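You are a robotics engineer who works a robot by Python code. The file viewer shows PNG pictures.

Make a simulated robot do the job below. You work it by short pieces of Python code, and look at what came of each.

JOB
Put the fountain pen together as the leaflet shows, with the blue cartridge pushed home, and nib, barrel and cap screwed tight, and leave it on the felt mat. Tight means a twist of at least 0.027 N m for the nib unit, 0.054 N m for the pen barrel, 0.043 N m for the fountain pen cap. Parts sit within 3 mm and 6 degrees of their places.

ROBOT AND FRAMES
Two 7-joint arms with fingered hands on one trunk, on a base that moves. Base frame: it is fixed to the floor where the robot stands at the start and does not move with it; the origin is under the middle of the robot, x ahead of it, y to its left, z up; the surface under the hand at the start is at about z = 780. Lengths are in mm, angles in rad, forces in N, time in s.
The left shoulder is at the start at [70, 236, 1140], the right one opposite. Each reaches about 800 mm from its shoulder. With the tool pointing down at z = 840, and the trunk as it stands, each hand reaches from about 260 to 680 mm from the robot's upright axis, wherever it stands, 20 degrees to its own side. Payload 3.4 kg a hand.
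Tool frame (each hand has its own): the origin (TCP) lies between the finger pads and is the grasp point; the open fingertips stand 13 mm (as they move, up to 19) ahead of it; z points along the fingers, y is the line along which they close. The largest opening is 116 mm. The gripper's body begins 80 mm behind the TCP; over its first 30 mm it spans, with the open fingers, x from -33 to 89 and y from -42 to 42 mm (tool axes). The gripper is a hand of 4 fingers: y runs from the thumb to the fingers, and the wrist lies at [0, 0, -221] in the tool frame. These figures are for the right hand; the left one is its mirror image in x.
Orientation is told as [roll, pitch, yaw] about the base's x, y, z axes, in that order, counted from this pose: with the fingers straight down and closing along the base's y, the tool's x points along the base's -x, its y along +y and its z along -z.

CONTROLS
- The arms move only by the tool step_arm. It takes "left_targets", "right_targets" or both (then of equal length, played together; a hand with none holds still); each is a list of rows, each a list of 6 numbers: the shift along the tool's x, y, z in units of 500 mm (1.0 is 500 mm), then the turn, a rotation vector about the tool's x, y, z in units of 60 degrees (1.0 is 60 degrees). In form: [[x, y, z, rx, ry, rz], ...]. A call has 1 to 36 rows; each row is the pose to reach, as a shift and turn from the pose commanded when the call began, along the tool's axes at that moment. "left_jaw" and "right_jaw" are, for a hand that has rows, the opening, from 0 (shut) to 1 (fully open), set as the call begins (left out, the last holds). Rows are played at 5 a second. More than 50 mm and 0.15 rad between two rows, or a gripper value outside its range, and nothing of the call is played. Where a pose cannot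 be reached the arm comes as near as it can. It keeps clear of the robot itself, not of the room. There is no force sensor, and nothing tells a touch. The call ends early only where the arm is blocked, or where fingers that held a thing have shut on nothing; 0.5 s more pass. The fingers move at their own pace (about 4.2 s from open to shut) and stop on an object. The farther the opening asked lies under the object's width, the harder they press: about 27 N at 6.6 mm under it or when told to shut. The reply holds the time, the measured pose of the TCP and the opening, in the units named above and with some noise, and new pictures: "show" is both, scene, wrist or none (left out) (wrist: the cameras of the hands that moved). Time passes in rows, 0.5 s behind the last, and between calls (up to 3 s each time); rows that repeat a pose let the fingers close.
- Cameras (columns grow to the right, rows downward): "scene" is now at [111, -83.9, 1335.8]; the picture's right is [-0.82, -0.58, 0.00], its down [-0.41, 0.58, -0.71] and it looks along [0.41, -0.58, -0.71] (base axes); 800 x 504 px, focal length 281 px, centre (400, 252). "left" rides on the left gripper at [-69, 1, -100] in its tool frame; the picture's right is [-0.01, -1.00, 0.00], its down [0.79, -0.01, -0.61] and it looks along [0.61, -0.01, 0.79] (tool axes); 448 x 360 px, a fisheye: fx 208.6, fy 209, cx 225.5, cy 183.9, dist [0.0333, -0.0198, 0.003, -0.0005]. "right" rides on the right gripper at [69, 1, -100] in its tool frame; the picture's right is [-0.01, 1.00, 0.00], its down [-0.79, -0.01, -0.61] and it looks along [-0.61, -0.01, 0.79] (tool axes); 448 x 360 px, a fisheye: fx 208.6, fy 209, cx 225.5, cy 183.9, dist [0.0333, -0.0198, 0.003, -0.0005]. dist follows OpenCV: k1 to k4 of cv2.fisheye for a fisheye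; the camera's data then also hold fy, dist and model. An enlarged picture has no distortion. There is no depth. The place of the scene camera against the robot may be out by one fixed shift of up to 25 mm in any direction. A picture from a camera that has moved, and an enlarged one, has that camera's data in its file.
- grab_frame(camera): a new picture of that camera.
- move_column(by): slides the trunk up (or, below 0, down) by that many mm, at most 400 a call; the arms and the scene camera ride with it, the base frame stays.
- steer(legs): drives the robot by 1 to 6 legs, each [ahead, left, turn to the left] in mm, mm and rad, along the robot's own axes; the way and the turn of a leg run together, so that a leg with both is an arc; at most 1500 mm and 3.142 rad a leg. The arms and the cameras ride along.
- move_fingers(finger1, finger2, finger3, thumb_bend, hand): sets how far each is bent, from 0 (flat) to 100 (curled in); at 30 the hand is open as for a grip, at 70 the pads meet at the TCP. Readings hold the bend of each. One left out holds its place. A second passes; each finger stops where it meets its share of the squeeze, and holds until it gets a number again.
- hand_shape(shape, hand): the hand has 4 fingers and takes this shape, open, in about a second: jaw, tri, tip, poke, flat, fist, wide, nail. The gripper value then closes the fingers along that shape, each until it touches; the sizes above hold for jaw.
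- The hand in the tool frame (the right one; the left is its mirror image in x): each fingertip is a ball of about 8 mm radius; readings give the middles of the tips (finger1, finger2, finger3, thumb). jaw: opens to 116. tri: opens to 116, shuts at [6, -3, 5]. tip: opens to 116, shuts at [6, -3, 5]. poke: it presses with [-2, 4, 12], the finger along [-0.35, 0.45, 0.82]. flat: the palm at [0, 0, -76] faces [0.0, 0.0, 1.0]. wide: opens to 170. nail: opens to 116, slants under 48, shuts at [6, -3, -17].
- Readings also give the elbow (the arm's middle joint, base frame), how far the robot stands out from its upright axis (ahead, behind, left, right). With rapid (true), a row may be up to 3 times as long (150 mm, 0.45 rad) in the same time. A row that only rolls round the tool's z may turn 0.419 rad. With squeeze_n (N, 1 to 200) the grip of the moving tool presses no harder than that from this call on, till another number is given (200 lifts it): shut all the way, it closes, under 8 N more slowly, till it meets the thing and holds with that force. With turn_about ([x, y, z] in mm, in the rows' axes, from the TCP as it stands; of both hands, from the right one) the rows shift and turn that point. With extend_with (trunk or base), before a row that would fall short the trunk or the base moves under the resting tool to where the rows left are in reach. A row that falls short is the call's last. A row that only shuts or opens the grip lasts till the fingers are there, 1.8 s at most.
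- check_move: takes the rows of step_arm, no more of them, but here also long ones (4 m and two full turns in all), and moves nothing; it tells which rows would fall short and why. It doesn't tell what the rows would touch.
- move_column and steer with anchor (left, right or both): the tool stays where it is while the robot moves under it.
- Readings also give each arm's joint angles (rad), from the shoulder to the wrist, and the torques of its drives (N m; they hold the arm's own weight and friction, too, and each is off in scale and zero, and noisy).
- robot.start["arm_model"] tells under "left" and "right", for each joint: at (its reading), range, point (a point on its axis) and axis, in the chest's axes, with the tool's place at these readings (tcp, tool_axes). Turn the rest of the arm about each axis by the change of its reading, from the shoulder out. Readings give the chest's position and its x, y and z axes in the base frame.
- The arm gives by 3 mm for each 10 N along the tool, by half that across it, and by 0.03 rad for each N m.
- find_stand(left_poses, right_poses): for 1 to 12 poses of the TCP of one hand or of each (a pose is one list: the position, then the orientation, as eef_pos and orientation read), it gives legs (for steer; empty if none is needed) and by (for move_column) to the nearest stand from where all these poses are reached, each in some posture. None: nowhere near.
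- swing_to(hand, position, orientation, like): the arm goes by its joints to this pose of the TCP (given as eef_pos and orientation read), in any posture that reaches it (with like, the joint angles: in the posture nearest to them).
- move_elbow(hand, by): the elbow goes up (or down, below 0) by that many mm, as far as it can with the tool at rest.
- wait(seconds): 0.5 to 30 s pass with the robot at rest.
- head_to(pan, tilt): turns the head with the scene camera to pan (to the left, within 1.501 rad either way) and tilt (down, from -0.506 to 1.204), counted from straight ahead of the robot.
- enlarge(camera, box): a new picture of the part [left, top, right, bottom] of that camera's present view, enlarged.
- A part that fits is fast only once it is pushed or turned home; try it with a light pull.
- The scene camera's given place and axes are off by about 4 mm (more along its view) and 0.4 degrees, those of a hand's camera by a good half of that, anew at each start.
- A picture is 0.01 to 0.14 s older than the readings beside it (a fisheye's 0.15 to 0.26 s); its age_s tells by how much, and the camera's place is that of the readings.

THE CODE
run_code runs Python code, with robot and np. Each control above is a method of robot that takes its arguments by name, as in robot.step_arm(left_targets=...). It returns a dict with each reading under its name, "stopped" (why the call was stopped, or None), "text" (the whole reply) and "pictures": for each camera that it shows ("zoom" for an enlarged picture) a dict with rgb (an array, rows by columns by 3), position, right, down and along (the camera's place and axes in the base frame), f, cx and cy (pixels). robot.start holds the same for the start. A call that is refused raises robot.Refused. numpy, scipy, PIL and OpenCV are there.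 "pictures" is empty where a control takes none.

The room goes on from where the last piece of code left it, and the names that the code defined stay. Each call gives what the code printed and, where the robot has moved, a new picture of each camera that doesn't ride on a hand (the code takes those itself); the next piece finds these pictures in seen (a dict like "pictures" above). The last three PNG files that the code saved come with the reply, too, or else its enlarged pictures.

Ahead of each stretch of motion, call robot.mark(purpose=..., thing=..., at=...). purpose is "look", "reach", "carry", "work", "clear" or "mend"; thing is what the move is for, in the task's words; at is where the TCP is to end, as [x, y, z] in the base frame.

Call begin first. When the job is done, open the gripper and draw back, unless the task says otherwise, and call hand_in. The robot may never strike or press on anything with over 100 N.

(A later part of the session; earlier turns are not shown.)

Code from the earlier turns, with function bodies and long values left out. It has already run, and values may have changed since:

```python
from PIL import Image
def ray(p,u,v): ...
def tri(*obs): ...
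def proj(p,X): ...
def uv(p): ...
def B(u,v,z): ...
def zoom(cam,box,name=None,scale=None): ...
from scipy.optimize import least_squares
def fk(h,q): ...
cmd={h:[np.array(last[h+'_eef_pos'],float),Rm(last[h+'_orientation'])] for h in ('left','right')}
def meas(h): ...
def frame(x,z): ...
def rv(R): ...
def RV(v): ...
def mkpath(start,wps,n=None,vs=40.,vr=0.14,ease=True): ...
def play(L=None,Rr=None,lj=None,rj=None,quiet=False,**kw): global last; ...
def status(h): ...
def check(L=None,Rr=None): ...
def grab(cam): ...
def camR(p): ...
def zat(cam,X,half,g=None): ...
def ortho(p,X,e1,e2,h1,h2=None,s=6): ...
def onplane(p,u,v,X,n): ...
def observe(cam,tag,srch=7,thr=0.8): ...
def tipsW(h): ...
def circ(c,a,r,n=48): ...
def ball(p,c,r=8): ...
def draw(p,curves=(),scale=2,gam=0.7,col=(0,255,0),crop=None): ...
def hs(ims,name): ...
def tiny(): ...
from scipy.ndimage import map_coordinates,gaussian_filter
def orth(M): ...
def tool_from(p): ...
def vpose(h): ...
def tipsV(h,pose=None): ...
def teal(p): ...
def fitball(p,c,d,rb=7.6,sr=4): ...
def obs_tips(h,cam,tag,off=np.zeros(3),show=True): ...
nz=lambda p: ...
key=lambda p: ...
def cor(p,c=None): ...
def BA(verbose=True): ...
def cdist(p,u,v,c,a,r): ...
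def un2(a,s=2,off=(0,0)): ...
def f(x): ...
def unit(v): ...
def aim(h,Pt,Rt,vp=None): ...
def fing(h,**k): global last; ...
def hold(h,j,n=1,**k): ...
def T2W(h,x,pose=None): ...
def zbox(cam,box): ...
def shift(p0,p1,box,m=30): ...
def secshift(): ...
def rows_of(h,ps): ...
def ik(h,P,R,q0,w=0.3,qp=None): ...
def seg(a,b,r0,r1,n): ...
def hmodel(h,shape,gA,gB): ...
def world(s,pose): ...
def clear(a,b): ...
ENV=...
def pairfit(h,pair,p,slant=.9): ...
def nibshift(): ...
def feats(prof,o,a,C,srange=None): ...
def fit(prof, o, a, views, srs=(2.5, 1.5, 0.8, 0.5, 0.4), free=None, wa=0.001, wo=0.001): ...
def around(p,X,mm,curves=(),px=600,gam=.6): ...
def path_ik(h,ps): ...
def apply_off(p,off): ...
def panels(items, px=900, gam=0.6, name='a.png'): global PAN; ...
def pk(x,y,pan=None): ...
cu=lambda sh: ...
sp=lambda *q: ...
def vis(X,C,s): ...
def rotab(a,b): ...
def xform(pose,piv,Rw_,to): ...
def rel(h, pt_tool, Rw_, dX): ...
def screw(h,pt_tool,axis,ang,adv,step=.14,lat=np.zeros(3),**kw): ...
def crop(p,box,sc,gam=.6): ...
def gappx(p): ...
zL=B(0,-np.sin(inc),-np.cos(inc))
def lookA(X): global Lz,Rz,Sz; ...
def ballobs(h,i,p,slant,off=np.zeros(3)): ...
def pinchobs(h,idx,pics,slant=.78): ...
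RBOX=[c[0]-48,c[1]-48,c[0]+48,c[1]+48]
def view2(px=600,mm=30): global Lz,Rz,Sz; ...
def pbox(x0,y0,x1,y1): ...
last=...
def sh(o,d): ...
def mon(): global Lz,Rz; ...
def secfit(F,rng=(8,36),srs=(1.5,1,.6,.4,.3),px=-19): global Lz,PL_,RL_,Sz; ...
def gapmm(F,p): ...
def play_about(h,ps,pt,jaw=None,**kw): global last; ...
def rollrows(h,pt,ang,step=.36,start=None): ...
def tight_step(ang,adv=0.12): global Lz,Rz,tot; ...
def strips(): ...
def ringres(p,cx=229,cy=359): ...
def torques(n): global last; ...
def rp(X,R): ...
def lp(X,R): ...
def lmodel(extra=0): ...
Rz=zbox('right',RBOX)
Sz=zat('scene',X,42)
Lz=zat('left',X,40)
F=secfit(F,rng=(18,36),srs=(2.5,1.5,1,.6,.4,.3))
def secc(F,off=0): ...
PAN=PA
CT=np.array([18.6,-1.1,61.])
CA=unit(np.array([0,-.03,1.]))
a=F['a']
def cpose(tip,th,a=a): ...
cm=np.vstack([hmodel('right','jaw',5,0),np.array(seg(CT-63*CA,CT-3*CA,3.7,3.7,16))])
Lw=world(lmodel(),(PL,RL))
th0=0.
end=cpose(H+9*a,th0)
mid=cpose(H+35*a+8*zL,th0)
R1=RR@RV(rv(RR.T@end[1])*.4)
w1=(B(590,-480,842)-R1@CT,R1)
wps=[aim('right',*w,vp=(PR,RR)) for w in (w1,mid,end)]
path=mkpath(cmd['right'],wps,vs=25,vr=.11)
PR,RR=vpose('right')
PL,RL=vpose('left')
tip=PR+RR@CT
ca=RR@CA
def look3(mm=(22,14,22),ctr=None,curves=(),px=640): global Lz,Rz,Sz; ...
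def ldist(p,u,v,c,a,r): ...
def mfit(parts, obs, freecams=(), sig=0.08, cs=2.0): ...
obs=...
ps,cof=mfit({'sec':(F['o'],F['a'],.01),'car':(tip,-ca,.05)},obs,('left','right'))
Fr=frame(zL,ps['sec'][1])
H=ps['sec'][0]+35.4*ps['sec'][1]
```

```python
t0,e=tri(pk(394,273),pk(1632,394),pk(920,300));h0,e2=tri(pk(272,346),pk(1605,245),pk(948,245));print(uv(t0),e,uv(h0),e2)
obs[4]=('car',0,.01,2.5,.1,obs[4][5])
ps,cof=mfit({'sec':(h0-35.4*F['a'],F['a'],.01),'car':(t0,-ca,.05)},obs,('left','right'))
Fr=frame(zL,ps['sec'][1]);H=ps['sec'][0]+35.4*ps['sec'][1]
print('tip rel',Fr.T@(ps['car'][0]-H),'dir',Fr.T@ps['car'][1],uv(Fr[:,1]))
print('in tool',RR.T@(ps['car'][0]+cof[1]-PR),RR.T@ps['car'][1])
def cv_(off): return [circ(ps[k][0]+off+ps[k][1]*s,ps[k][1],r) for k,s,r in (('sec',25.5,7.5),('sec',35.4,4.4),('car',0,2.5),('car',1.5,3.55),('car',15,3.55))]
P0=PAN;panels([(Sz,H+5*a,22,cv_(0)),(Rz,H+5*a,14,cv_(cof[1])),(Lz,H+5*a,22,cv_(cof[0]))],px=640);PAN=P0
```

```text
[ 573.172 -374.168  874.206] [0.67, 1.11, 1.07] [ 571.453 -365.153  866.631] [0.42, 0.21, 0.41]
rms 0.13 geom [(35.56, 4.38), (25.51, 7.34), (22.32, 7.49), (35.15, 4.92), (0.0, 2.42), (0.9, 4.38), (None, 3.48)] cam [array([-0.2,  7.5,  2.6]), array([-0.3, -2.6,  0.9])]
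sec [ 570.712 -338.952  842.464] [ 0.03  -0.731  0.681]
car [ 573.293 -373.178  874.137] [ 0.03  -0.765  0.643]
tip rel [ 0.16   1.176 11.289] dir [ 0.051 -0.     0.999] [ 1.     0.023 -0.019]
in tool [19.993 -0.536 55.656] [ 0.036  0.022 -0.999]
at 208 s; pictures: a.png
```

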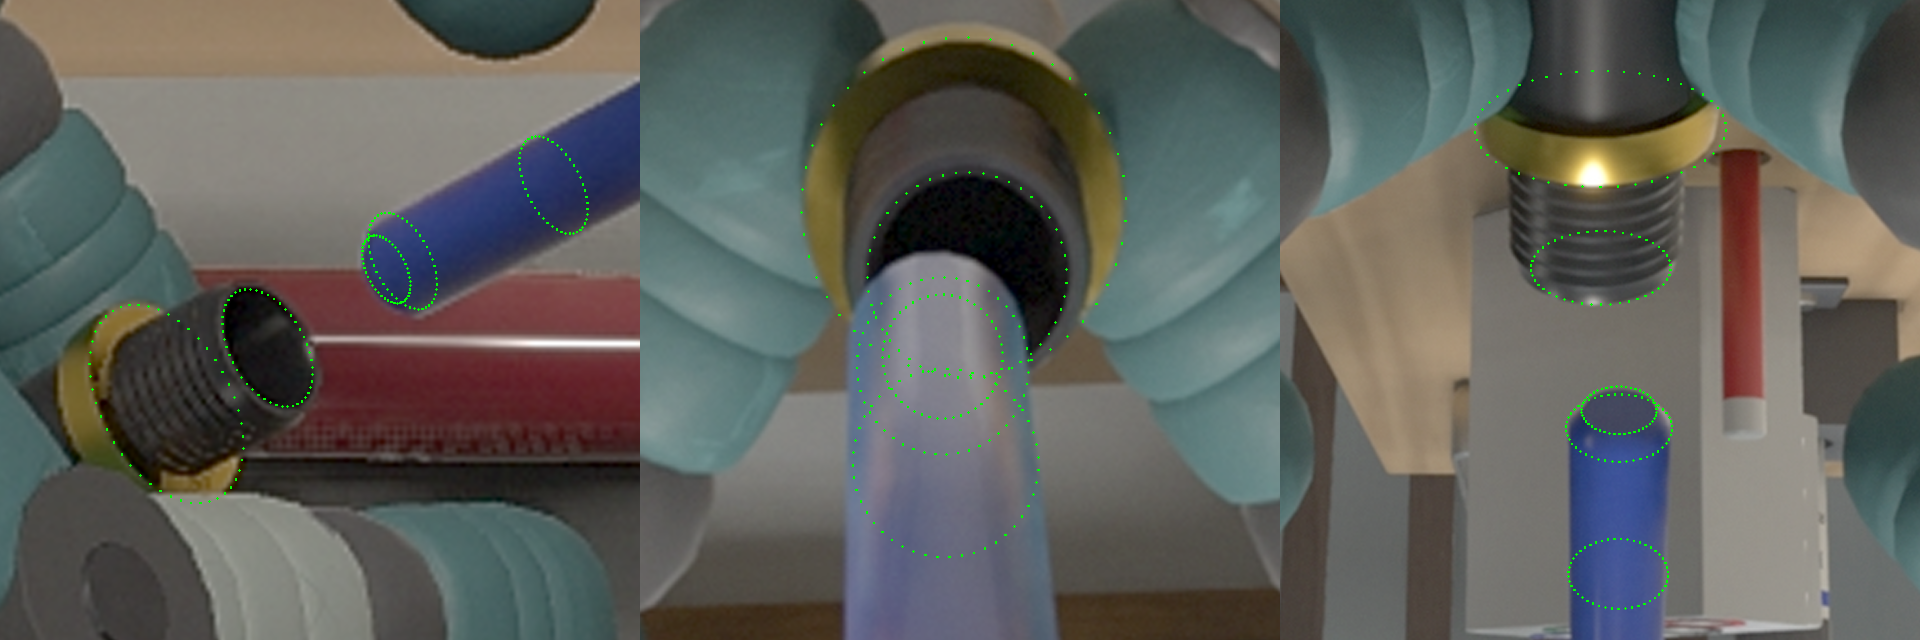

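```python
H=F['o']+35.3*F['a'];a=F['a'];PR,RR=vpose('right');look3(ctr=H+5*a)
```

```text
at 208 s; pictures: a.png
```

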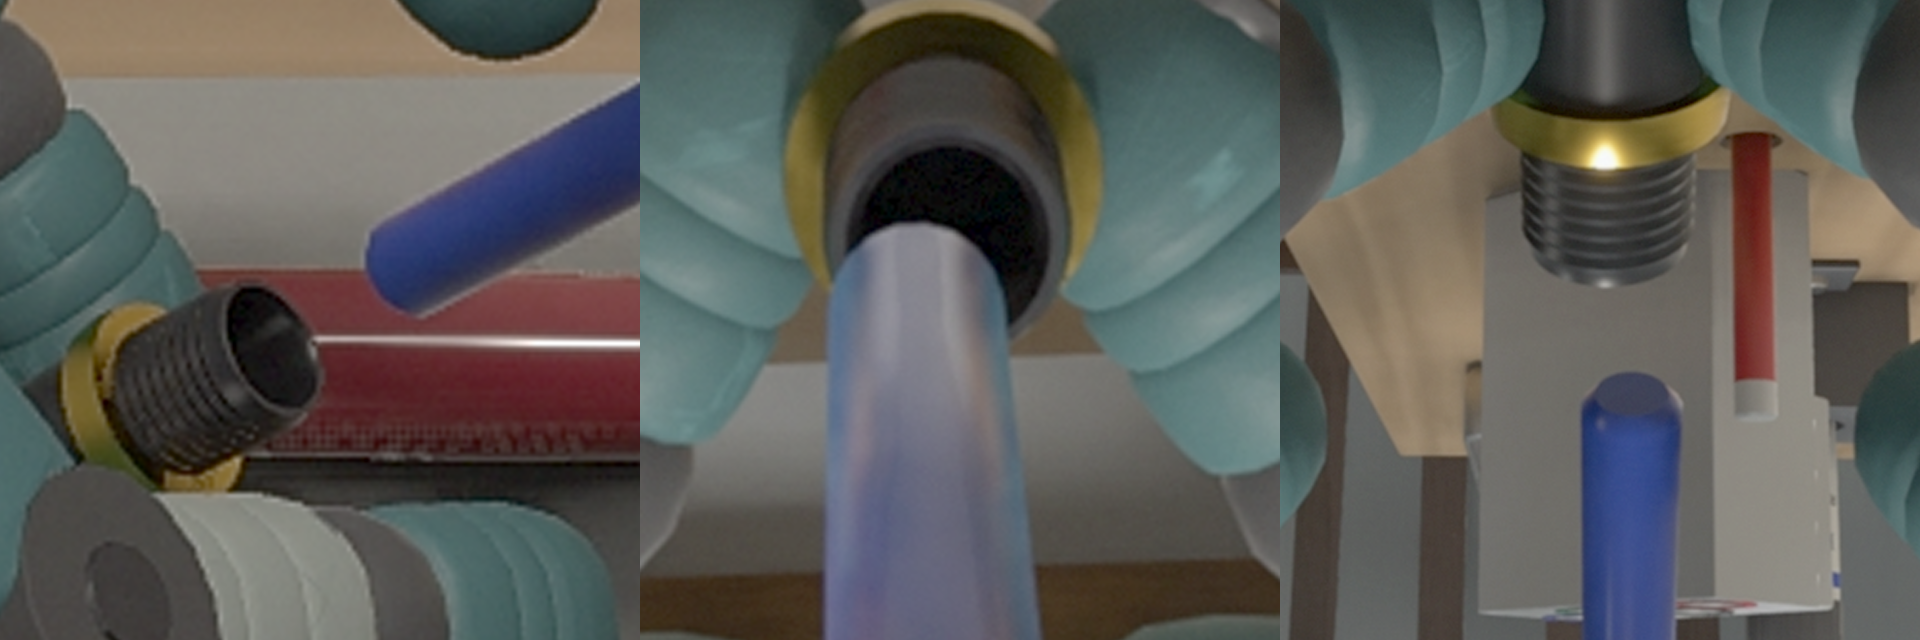

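```python
Fr=frame(zL,a)
for nm,hp,tp in (('scene',(272,346),(390,272)),('right',(948,243),(918,294)),('left',(1606,246),(1632,394))):
    o,d=ray(*pk(*hp));o2,d2=ray(*pk(*tp));Hc=o+d*((H-o)@d)
    o_=Fr.T@(o2-Hc);d_=Fr.T@d2
    print(nm,'dir',d_,'hole off',Fr.T@(Hc-H),[(o_+d_*(z-o_[2])/d_[2]).round(2) for z in (9,10,11,12)])
print(RR.T@a, Lz['f'],Lz['cx'],Lz['cy'],Lz['rgb'].shape,Lz.get('fy'))
panels([(Sz,H+10*a,8),(Rz,H+8*a,7),(Lz,H+6*a,10)],px=640,name='b.png');
```

```text
scene dir [ 0.607  0.555 -0.569] hole off [0.156 0.103 0.256] [array([2.38, 3.09, 9.  ]), array([ 1.31,  2.12, 10.  ]), array([ 0.24,  1.14, 11.  ]), array([-0.82,  0.16, 12.  ])]
right dir [-0.284 -0.008 -0.959] hole off [ 1.709  0.369 -0.49 ] [array([0.48, 1.47, 9.  ]), array([ 0.78,  1.48, 10.  ]), array([ 1.07,  1.48, 11.  ]), array([ 1.37,  1.49, 12.  ])]
left dir [0.799 0.031 0.601] hole off [ 0.45   0.407 -0.724] [array([-4.58,  1.7 ,  9.  ]), array([-3.26,  1.75, 10.  ]), array([-1.93,  1.8 , 11.  ]), array([-0.6 ,  1.86, 12.  ])]
[-0.002  0.03  -1.   ] 940.5 206.7 233.1 (448, 448, 3) None
at 208 s; pictures: b.png
```

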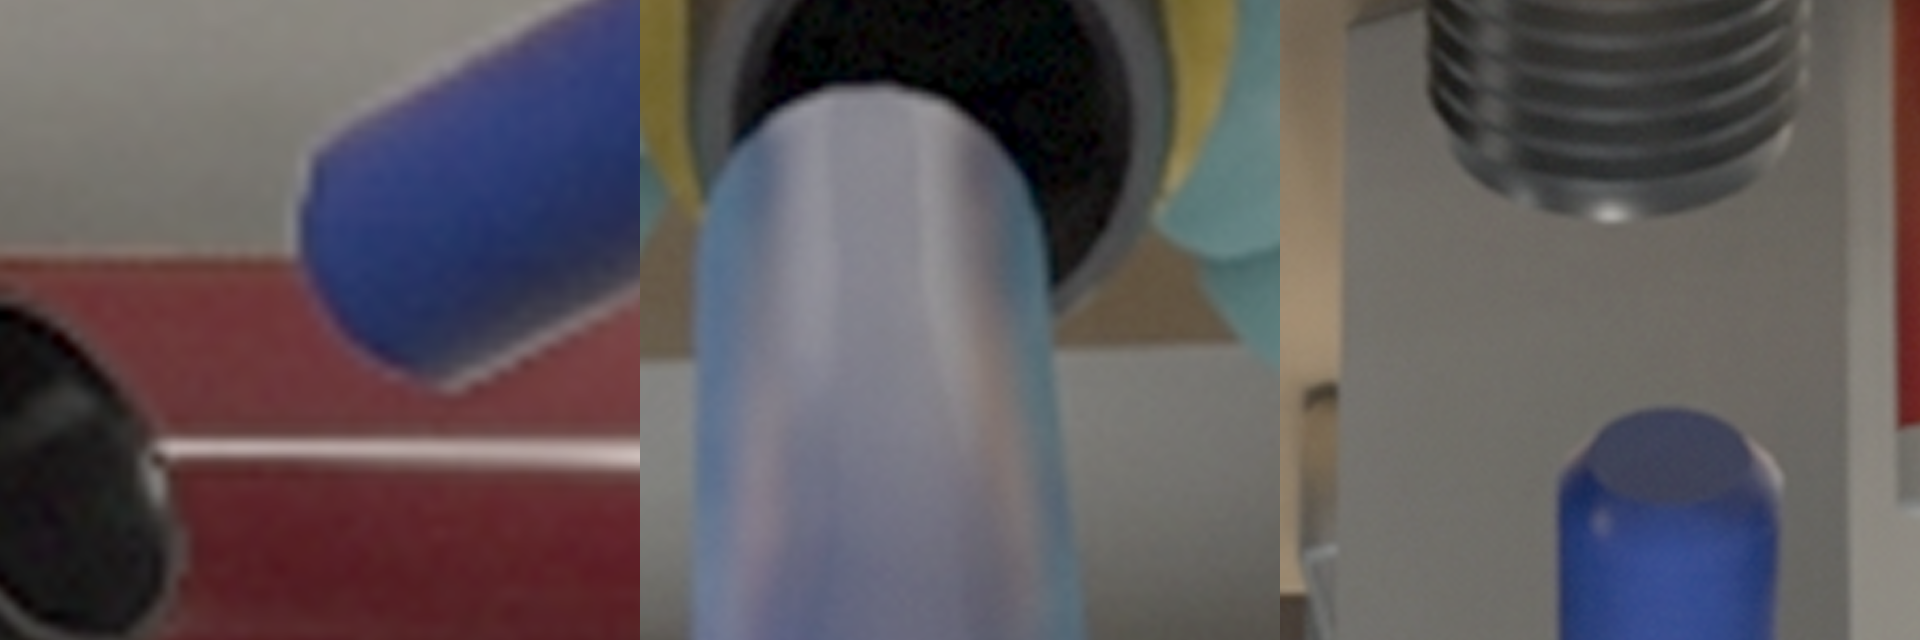

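```python
d=Fr@np.array([-.7,-1.5,-8.5]);p0,R0=cmd['right']
robot.mark(purpose='carry',thing='blue cartridge',at=list(map(float,p0+d)))
play(None,[(p0+d*k,R0) for k in (.6,.95,1.)],squeeze_n=200)
look3(mm=(12,9,12),ctr=H)
```

```text
right t 208.8 pos [ 573.883 -396.955  923.7  ] err [0.6   0.851 1.429] [-0.523 -0.713 -1.115] gap 0.8 bend [69.0, 71.0, 72.0, 71.0] 
  tips [[18.4, 9.2, 4.9], [-19.0, 6.3, 4.3], [-18.7, -5.7, 3.0], [18.2, -8.1, 3.9]] 
  q [1.155, 0.845, -1.307, 1.944, 1.827, -0.944, -2.269] tau [15.38, 0.53, 8.86, 1.05, 0.33, 0.42, 0.06]
at 209 s; pictures: scene, a.png
```

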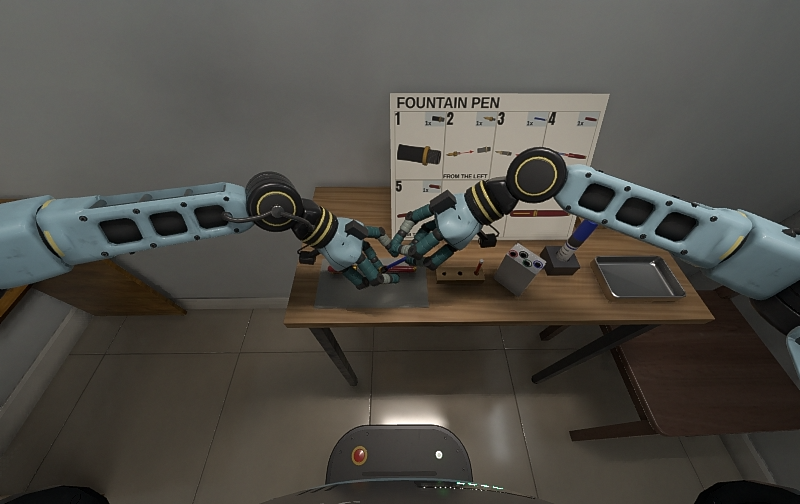

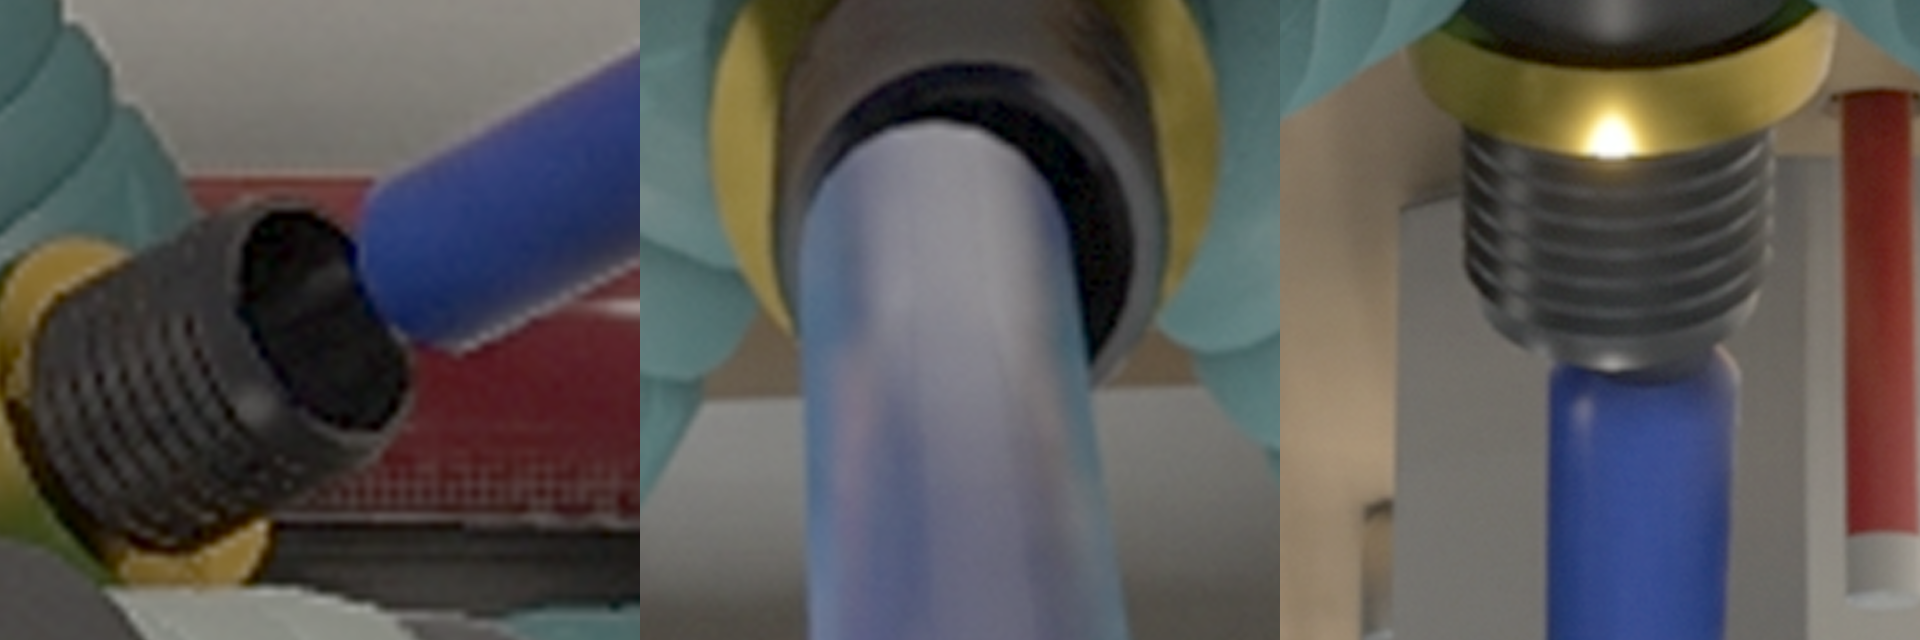

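```python
R0=np.diag([-1.,1,-1]);status('right')
def slide(h,ds,**k):
    p,R=cmd[h];ps=[(p+x,R) for x in ds]
    return play(ps,None,**k) if h=='left' else play(None,ps,**k)
ds=[Fr@np.array(x) for x in ([-.7,-1,-2],[-.7,-1,-5],[-.7,-1,-9],[-.7,-1,-13])]
robot.mark(purpose='work',thing='blue cartridge',at=list(map(float,cmd['right'][0]+ds[-1])))
Lz0=Lz;Sz0=Sz;Rp0=zbox('right',RBOX)
slide('right',ds);status('left')
look3(mm=(16,10,16),ctr=H)
```

```text
right t 208.8 pos [ 573.883 -396.955  923.7  ] err [0.6   0.851 1.429] [-0.003 -0.003  0.004] gap 0.8 bend [69.0, 71.0, 72.0, 71.0] 
  tips [[18.4, 9.2, 4.9], [-19.0, 6.3, 4.3], [-18.7, -5.7, 3.0], [18.2, -8.1, 3.9]] 
  q [1.155, 0.845, -1.307, 1.944, 1.827, -0.944, -2.269] tau [15.38, 0.53, 8.86, 1.05, 0.33, 0.42, 0.06]
right t 210.2 pos [ 572.699 -386.707  914.2  ] err [0.706 1.018 0.127] [-0.003 -0.003  0.004] gap 0.8 bend [69.0, 71.0, 72.0, 71.0] 
  tips [[18.4, 9.2, 4.9], [-19.0, 6.3, 4.3], [-18.7, -5.7, 3.0], [18.2, -8.1, 3.9]] 
  q [1.147, 0.813, -1.321, 1.932, 1.796, -0.925, -2.253] tau [15.54, -0.2, 8.53, 0.74, 0.22, 0.45, 0.11]
left t 210.2 pos [ 569.344 -361.309  869.5  ] err [-1.056  1.125 -0.241] [ 0.003 -0.002  0.001] gap 6.2 bend [70.0, 57.0, 56.0, 69.0] 
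  tips [[-18.4, 10.5, 2.4], [19.6, 25.7, 5.0], [18.7, -28.0, 4.9], [-19.5, -11.5, 5.0]] 
  q [1.395, 0.867, -1.688, 1.977, -1.389, 0.775, 0.941] tau [11.86, 1.03, 6.73, -0.41, 0.54, -0.46, 0.07]
at 210 s; pictures: scene, a.png
```

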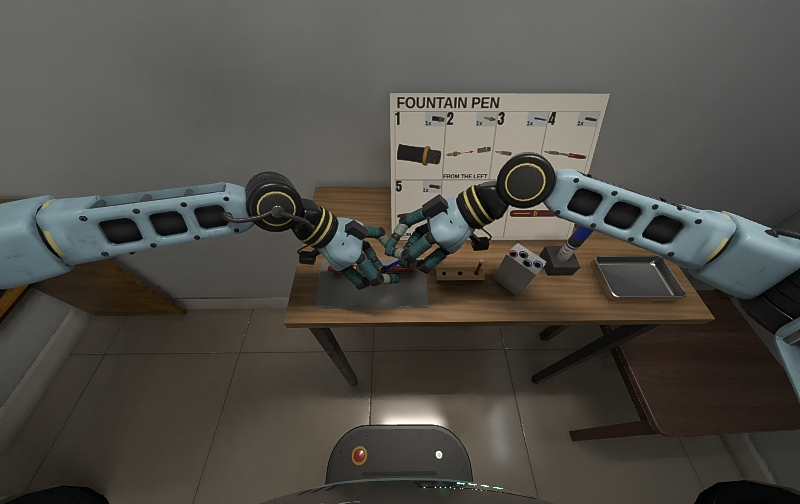

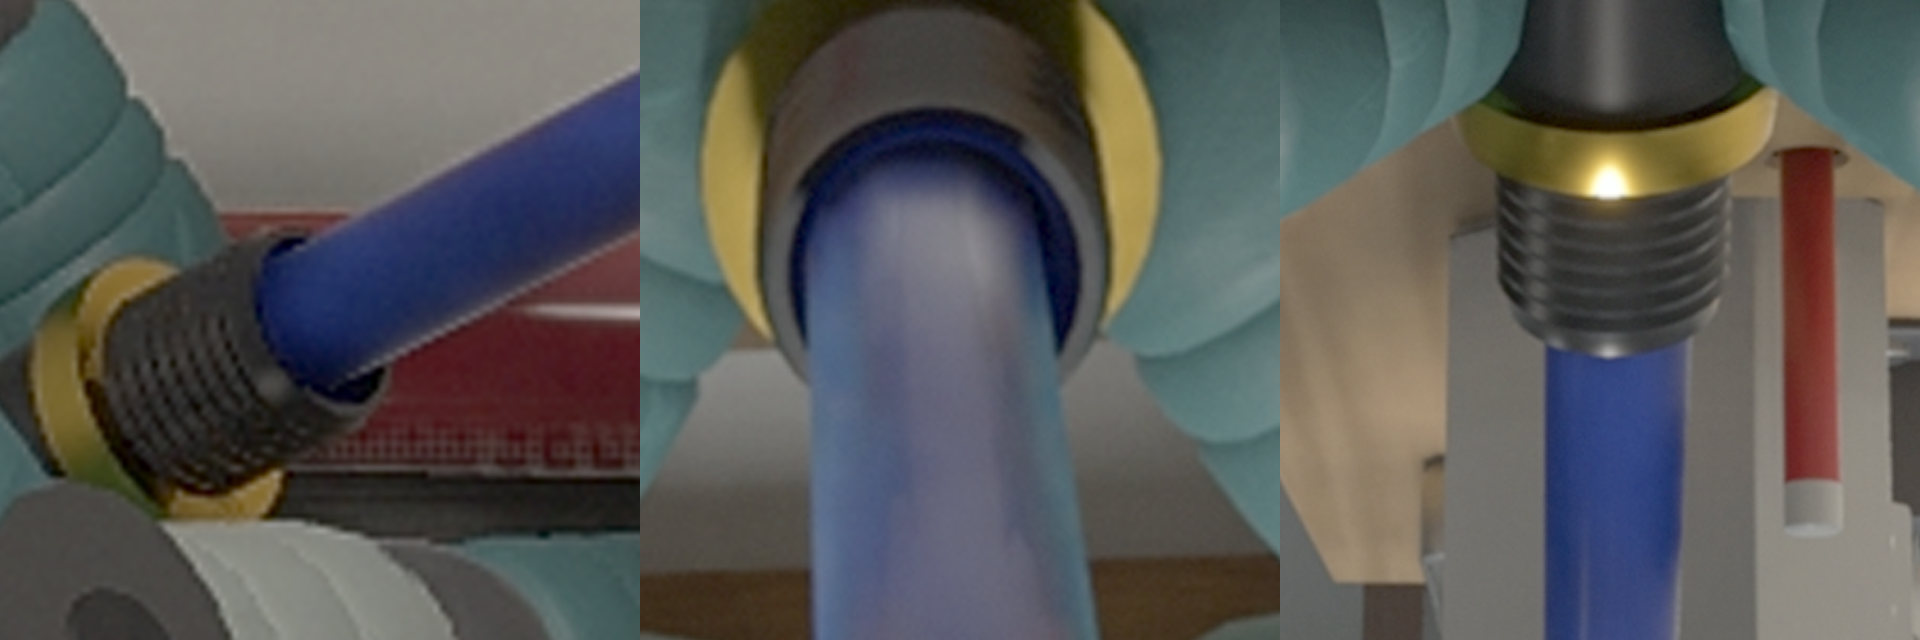

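```python
dep=9.5
def ax(): return last['left_joint torques'][5]
robot.mark(purpose='work',thing='blue cartridge',at=list(map(float,cmd['right'][0]-14*a)))
for i in range(5):
    slide('right',[-a*1.75,-a*3.5],quiet=True);dep+=3.5
    print(dep,'L',last['left_joint torques'],'R',last['right_joint torques'],uv(meas('left')[0]),uv(meas('right')[0]))
    if abs(ax()+.46)>.4: break
def look4(px=640):
    global Sz,Rz,Lz
    Sz=zat('scene',H+10*a,42);Rz=zbox('right',RBOX);Lz=zat('left',H+10*a,70)
    panels([(Sz,H+15*a,36),(Rz,T2W('right',[19,0,20]),22),(Lz,H+10*a,40)],px=px)
look4()
```

```text
13.0 L [12.02, 0.81, 7.18, 0.21, 0.7, -0.82, 0.04] R [15.0, -0.8, 8.02, 1.43, 0.22, 0.42, 0.05] [ 569.319 -360.993  869.2  ] [ 571.928 -383.341  913.7  ]
16.5 L [12.86, -0.29, 8.34, 0.69, 0.95, -1.43, 0.08] R [13.73, -1.27, 6.89, 0.95, 0.24, 0.43, 0.09] [ 568.054 -361.854  867.2  ] [ 572.183 -382.148  910.5  ]
at 212 s; pictures: scene, a.png
```

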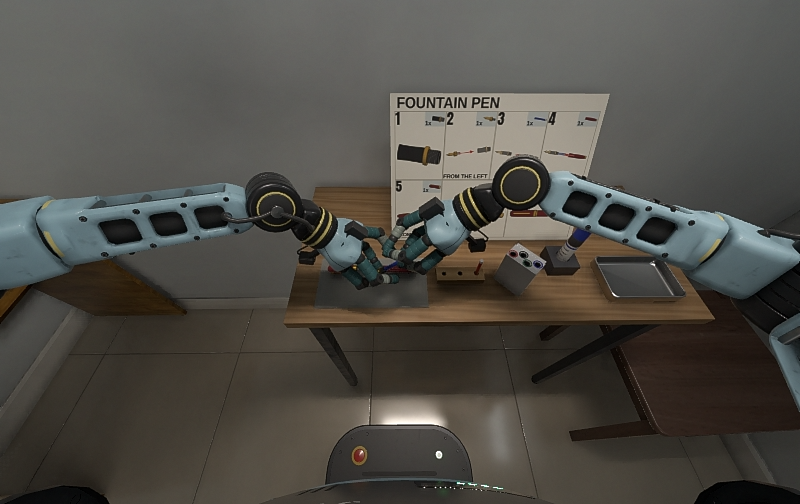

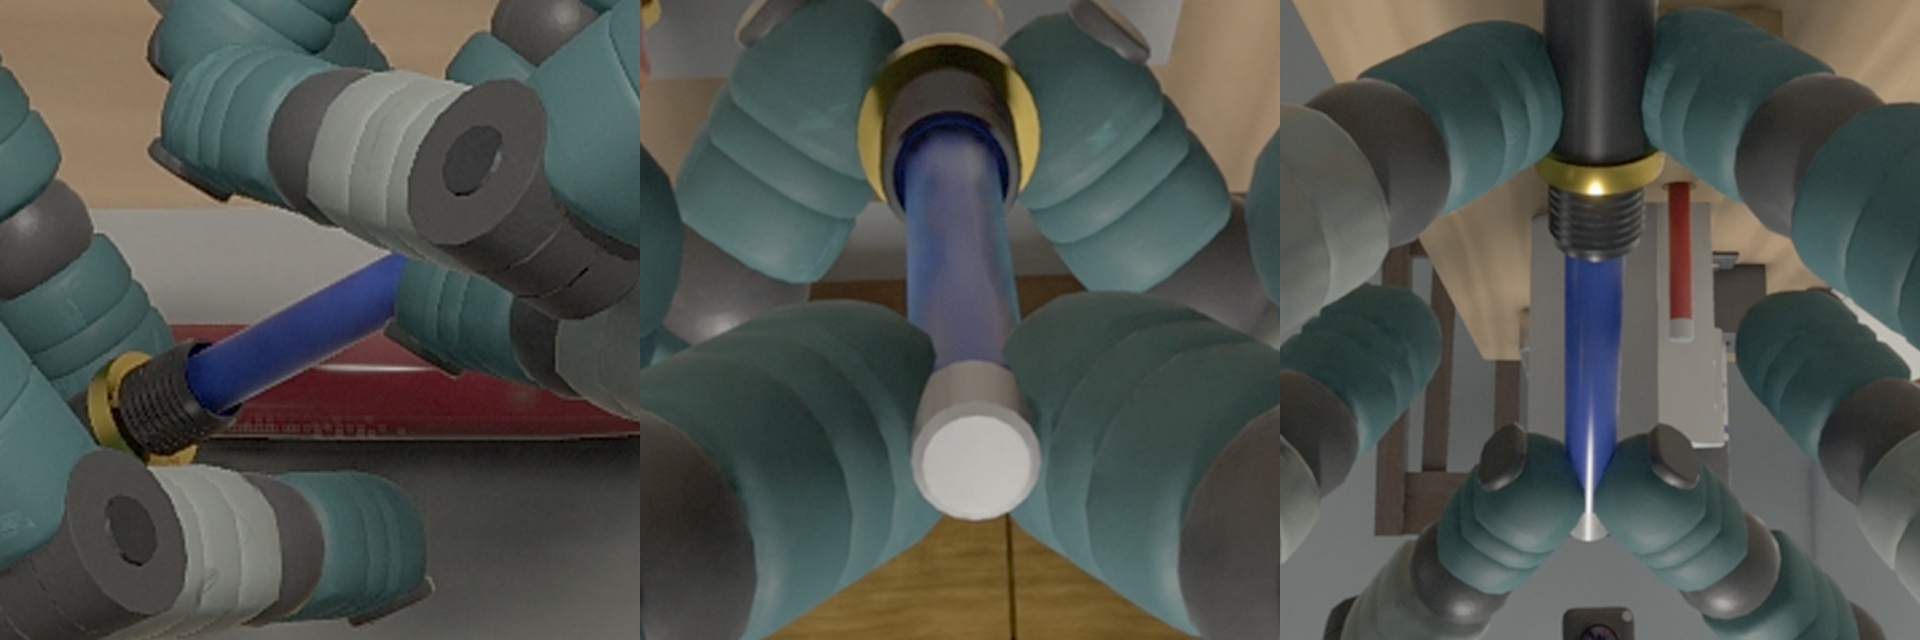

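```python
g=grab('left');c_=proj(cor(g),H+15*a)[0];CBOX=[c_[0]-50,c_[1]-50,c_[0]+50,c_[1]+50]
def prof_left():
    p=zbox('left',CBOX);PL,RL=vpose('left')
    s=np.arange(15,100,.1);X=np.array([-35.9,-.96,3.16])+s[:,None]*unit(np.array([.999,-.018,-.039]))
    I=np.asarray(p['rgb'],float);out=[]
    for dy in np.arange(-10,10.01,.1):
        m=proj(cor(p),PL+(X+[0,dy,0])@RL.T);out.append(np.stack([map_coordinates(I[...,c],[m[:,1],m[:,0]],order=1,mode='nearest') for c in range(3)],1))
    return (255*(np.array(out)/255)**.6).astype(np.uint8)
strips=[prof_left()]
for i in range(3):
    slide('right',[-a*1.5,-a*3],quiet=True);dep+=3
    print(dep,'L',last['left_joint torques'],'R',last['right_joint torques'],last['left_fingertips'][0],last['left_fingertips'][3]);strips.append(prof_left())
Image.fromarray(np.vstack(strips)).resize((1700,402*len(strips))).save('b.png')
look4()
```

```text
19.5 L [13.32, -0.94, 9.75, 1.35, 1.16, -1.98, 0.08] R [13.05, -2.23, 5.93, 1.8, 0.27, 0.48, 0.09] [-18.4, 10.5, 2.4] [-19.5, -11.5, 5.0]
22.5 L [14.39, -1.9, 10.81, 1.9, 1.56, -2.63, 0.04] R [11.34, -2.83, 4.76, 1.74, 0.24, 0.6, 0.07] [-18.4, 10.5, 2.4] [-19.7, -11.1, 4.5]
25.5 L [15.02, -3.02, 11.93, 2.41, 1.8, -3.17, 0.08] R [10.66, -3.65, 3.85, 1.73, 0.28, 0.48, 0.15] [-18.4, 10.5, 2.4] [-19.7, -11.1, 4.5]
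at 215 s; pictures: scene, b.png, a.png
```

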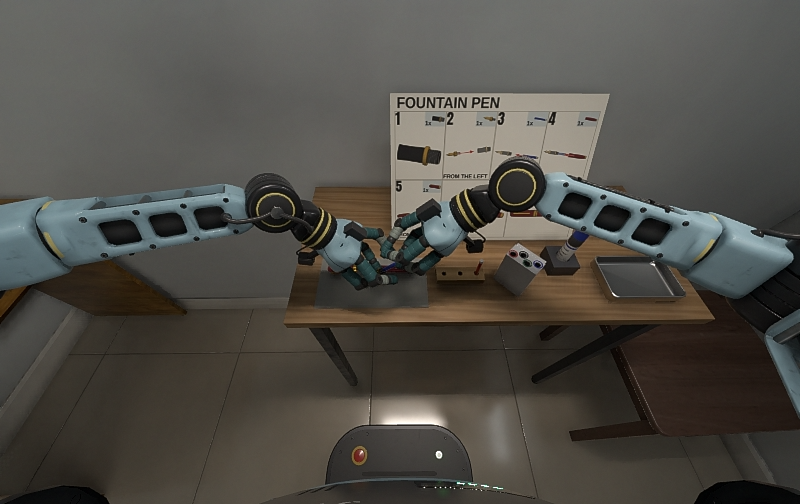

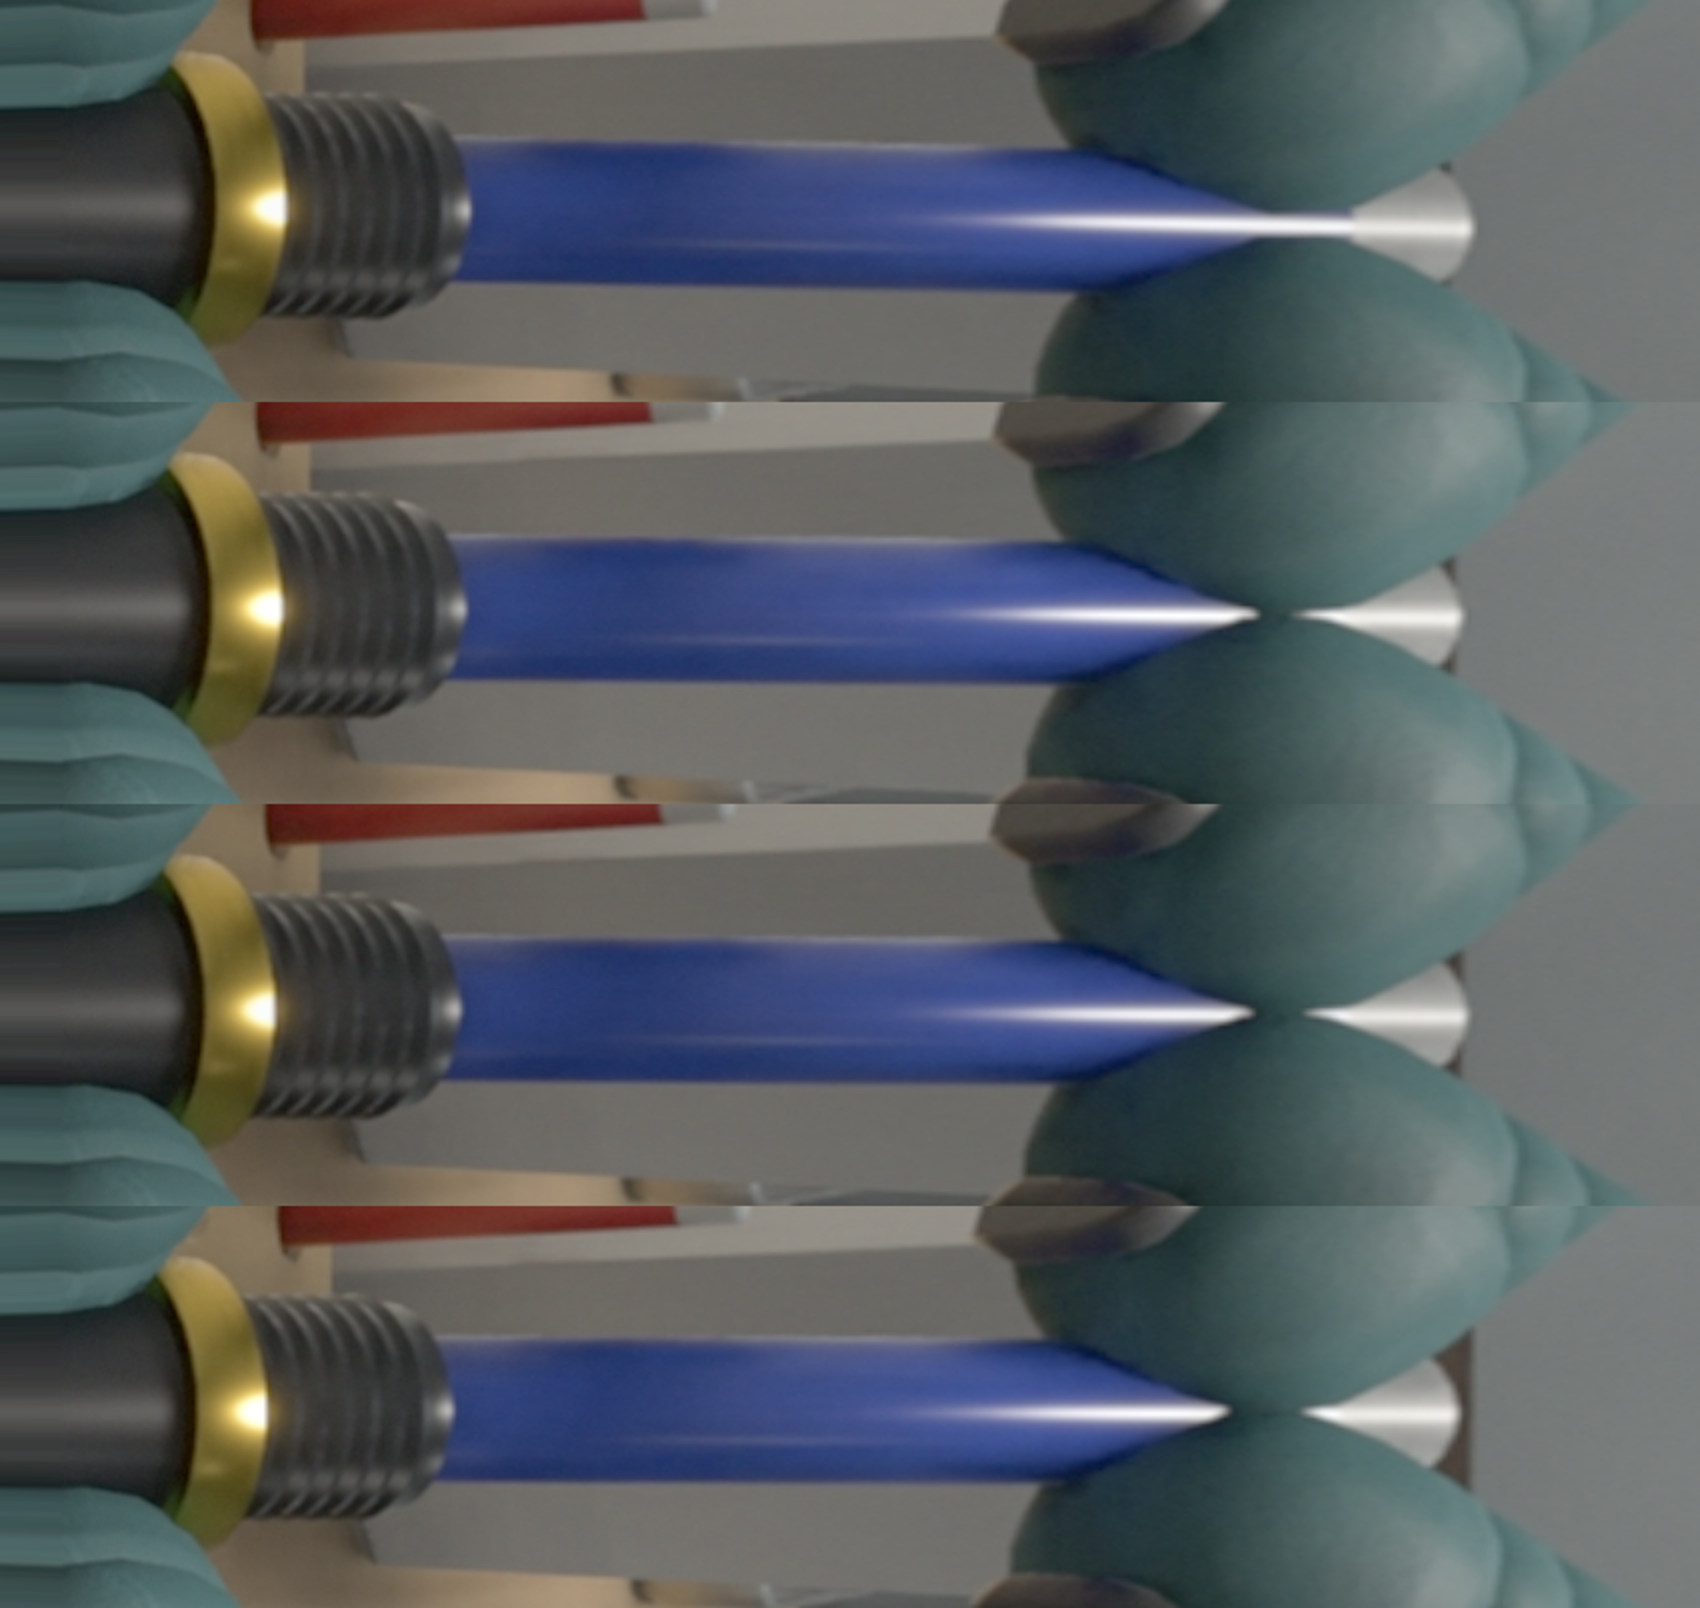

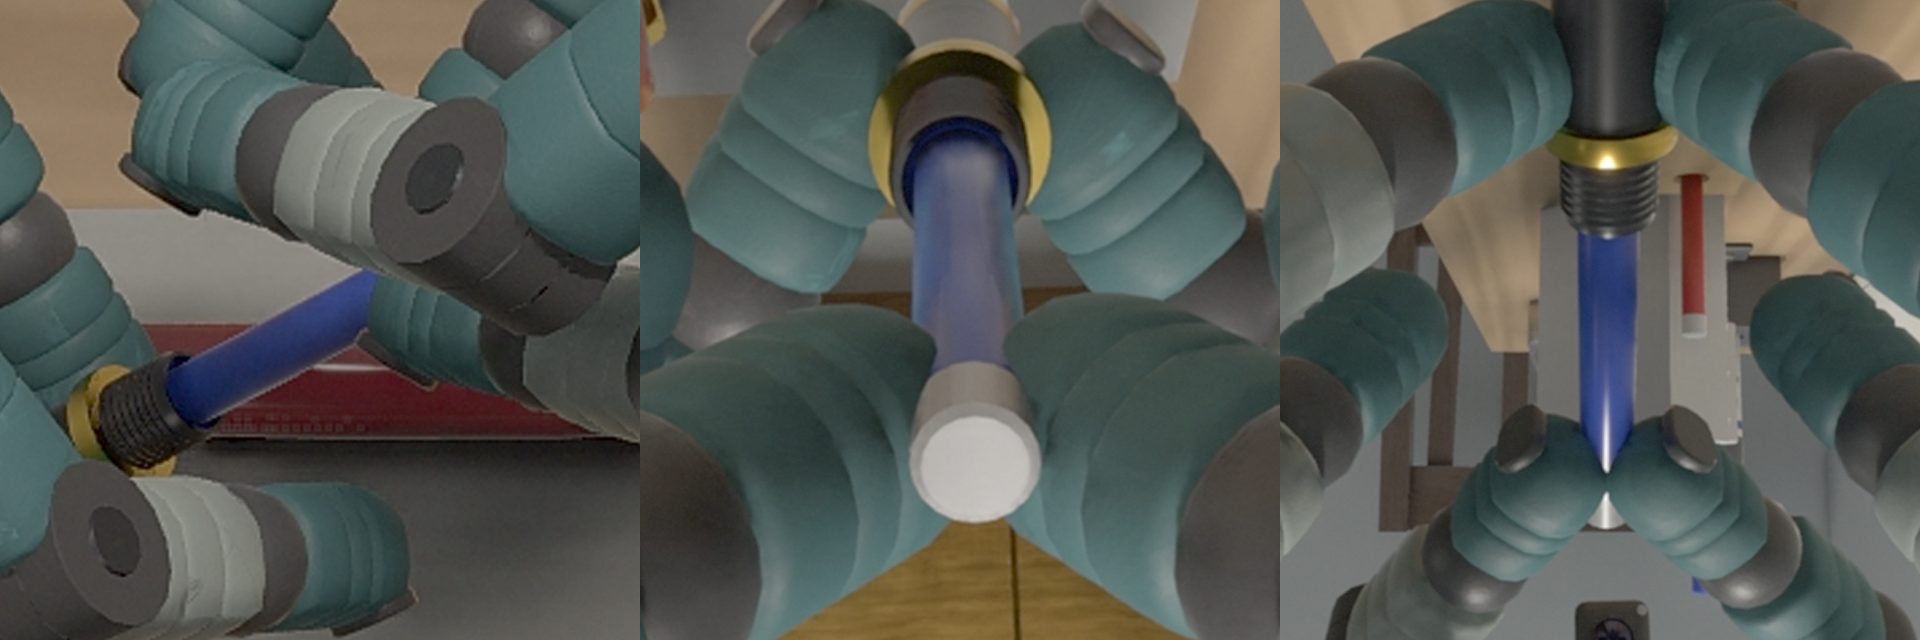

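```python
p4=zbox('scene',[510,105,643,189]);crop(p4,(0,0,800,504),2.2,.8).save('a.png')
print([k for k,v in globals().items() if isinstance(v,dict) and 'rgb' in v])
```

```text
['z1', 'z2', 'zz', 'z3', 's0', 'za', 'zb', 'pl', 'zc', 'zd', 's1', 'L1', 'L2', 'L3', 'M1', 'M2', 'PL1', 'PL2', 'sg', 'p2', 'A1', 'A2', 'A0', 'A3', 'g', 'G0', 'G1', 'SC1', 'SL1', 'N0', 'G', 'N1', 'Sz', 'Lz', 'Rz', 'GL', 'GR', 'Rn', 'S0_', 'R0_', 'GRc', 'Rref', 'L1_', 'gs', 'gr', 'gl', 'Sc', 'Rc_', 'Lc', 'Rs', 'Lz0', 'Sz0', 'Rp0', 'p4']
at 215 s; pictures: a.png
```

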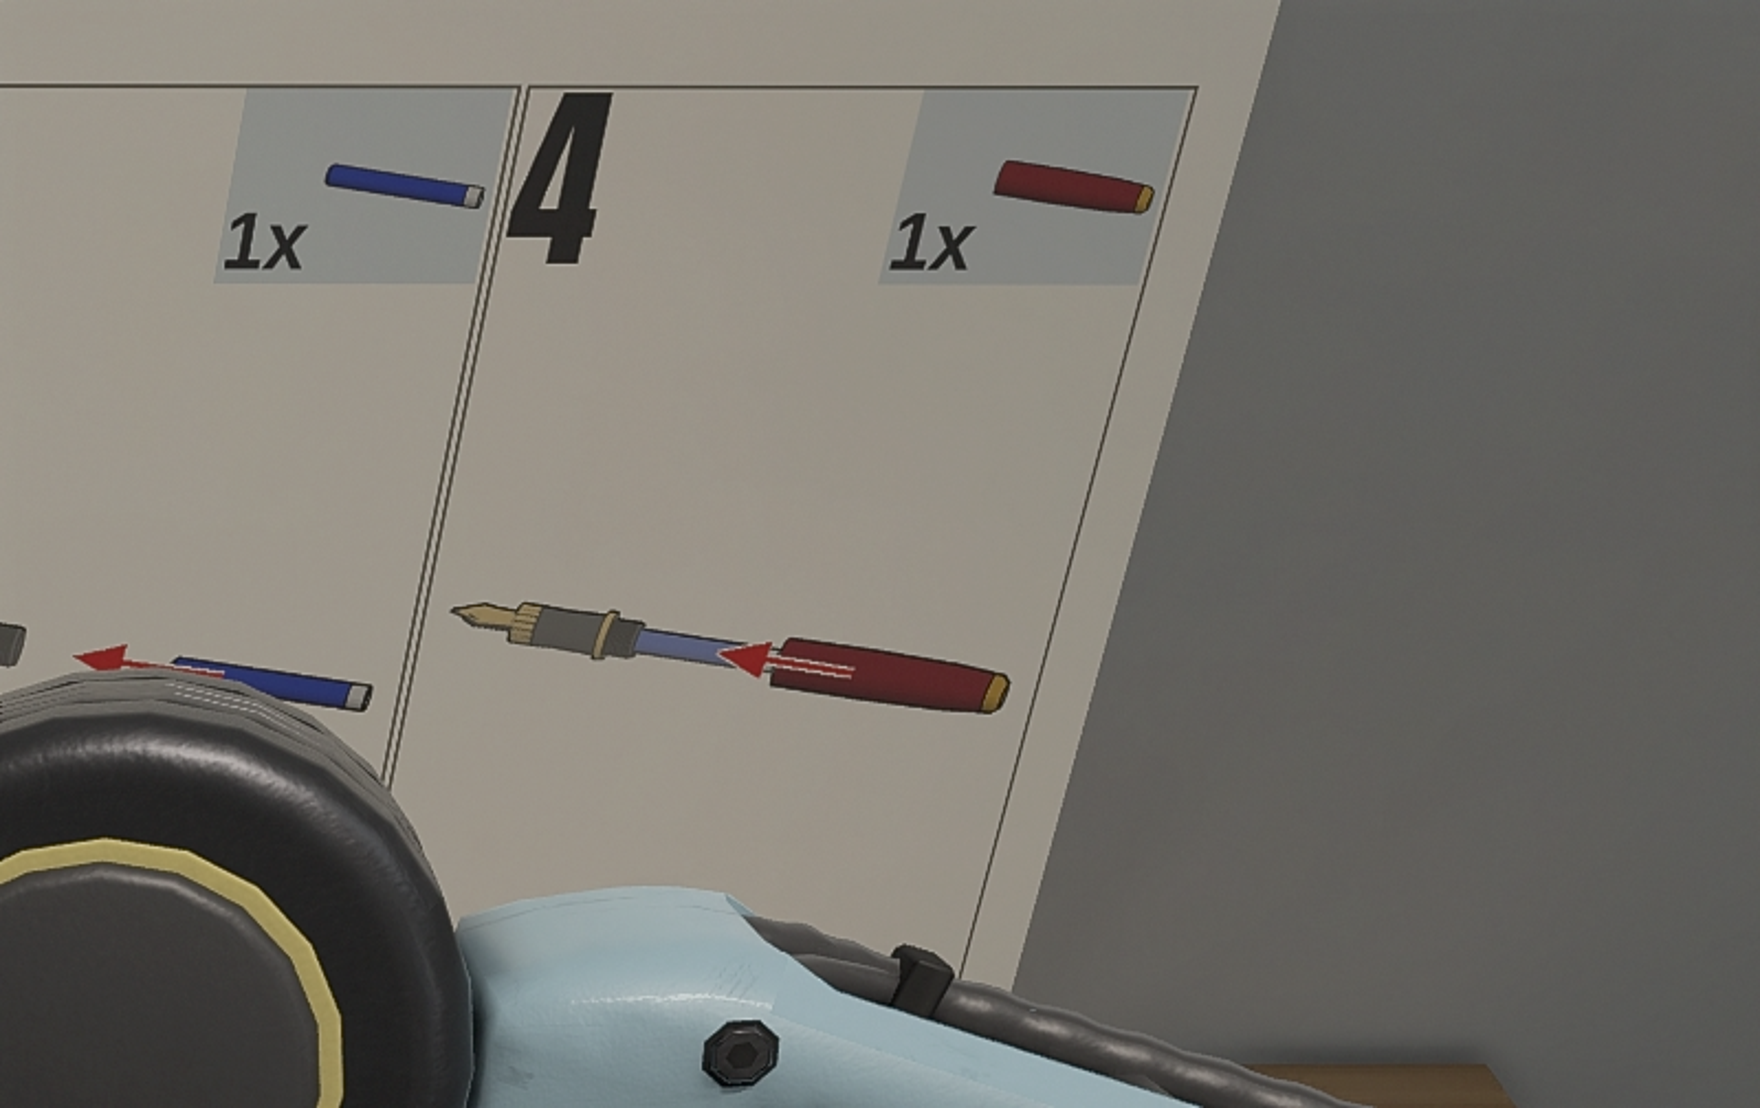

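```python
ims=[np.asarray(zbox('scene',[510,105,643,189])['rgb'],float) for i in range(4)]
q=dict(rgb=np.mean(ims,0))
A_=crop(q,(195,260,385,325),10,.8)
p5=zbox('scene',[540,143,576,166]);B_=crop(p5,(0,100,800,400),2.375,.8)
o=Image.new('RGB',(1900,650+B_.height));o.paste(A_,(0,0));o.paste(B_,(0,650));o.save('a.png')
```

```text
at 215 s; pictures: a.png
```

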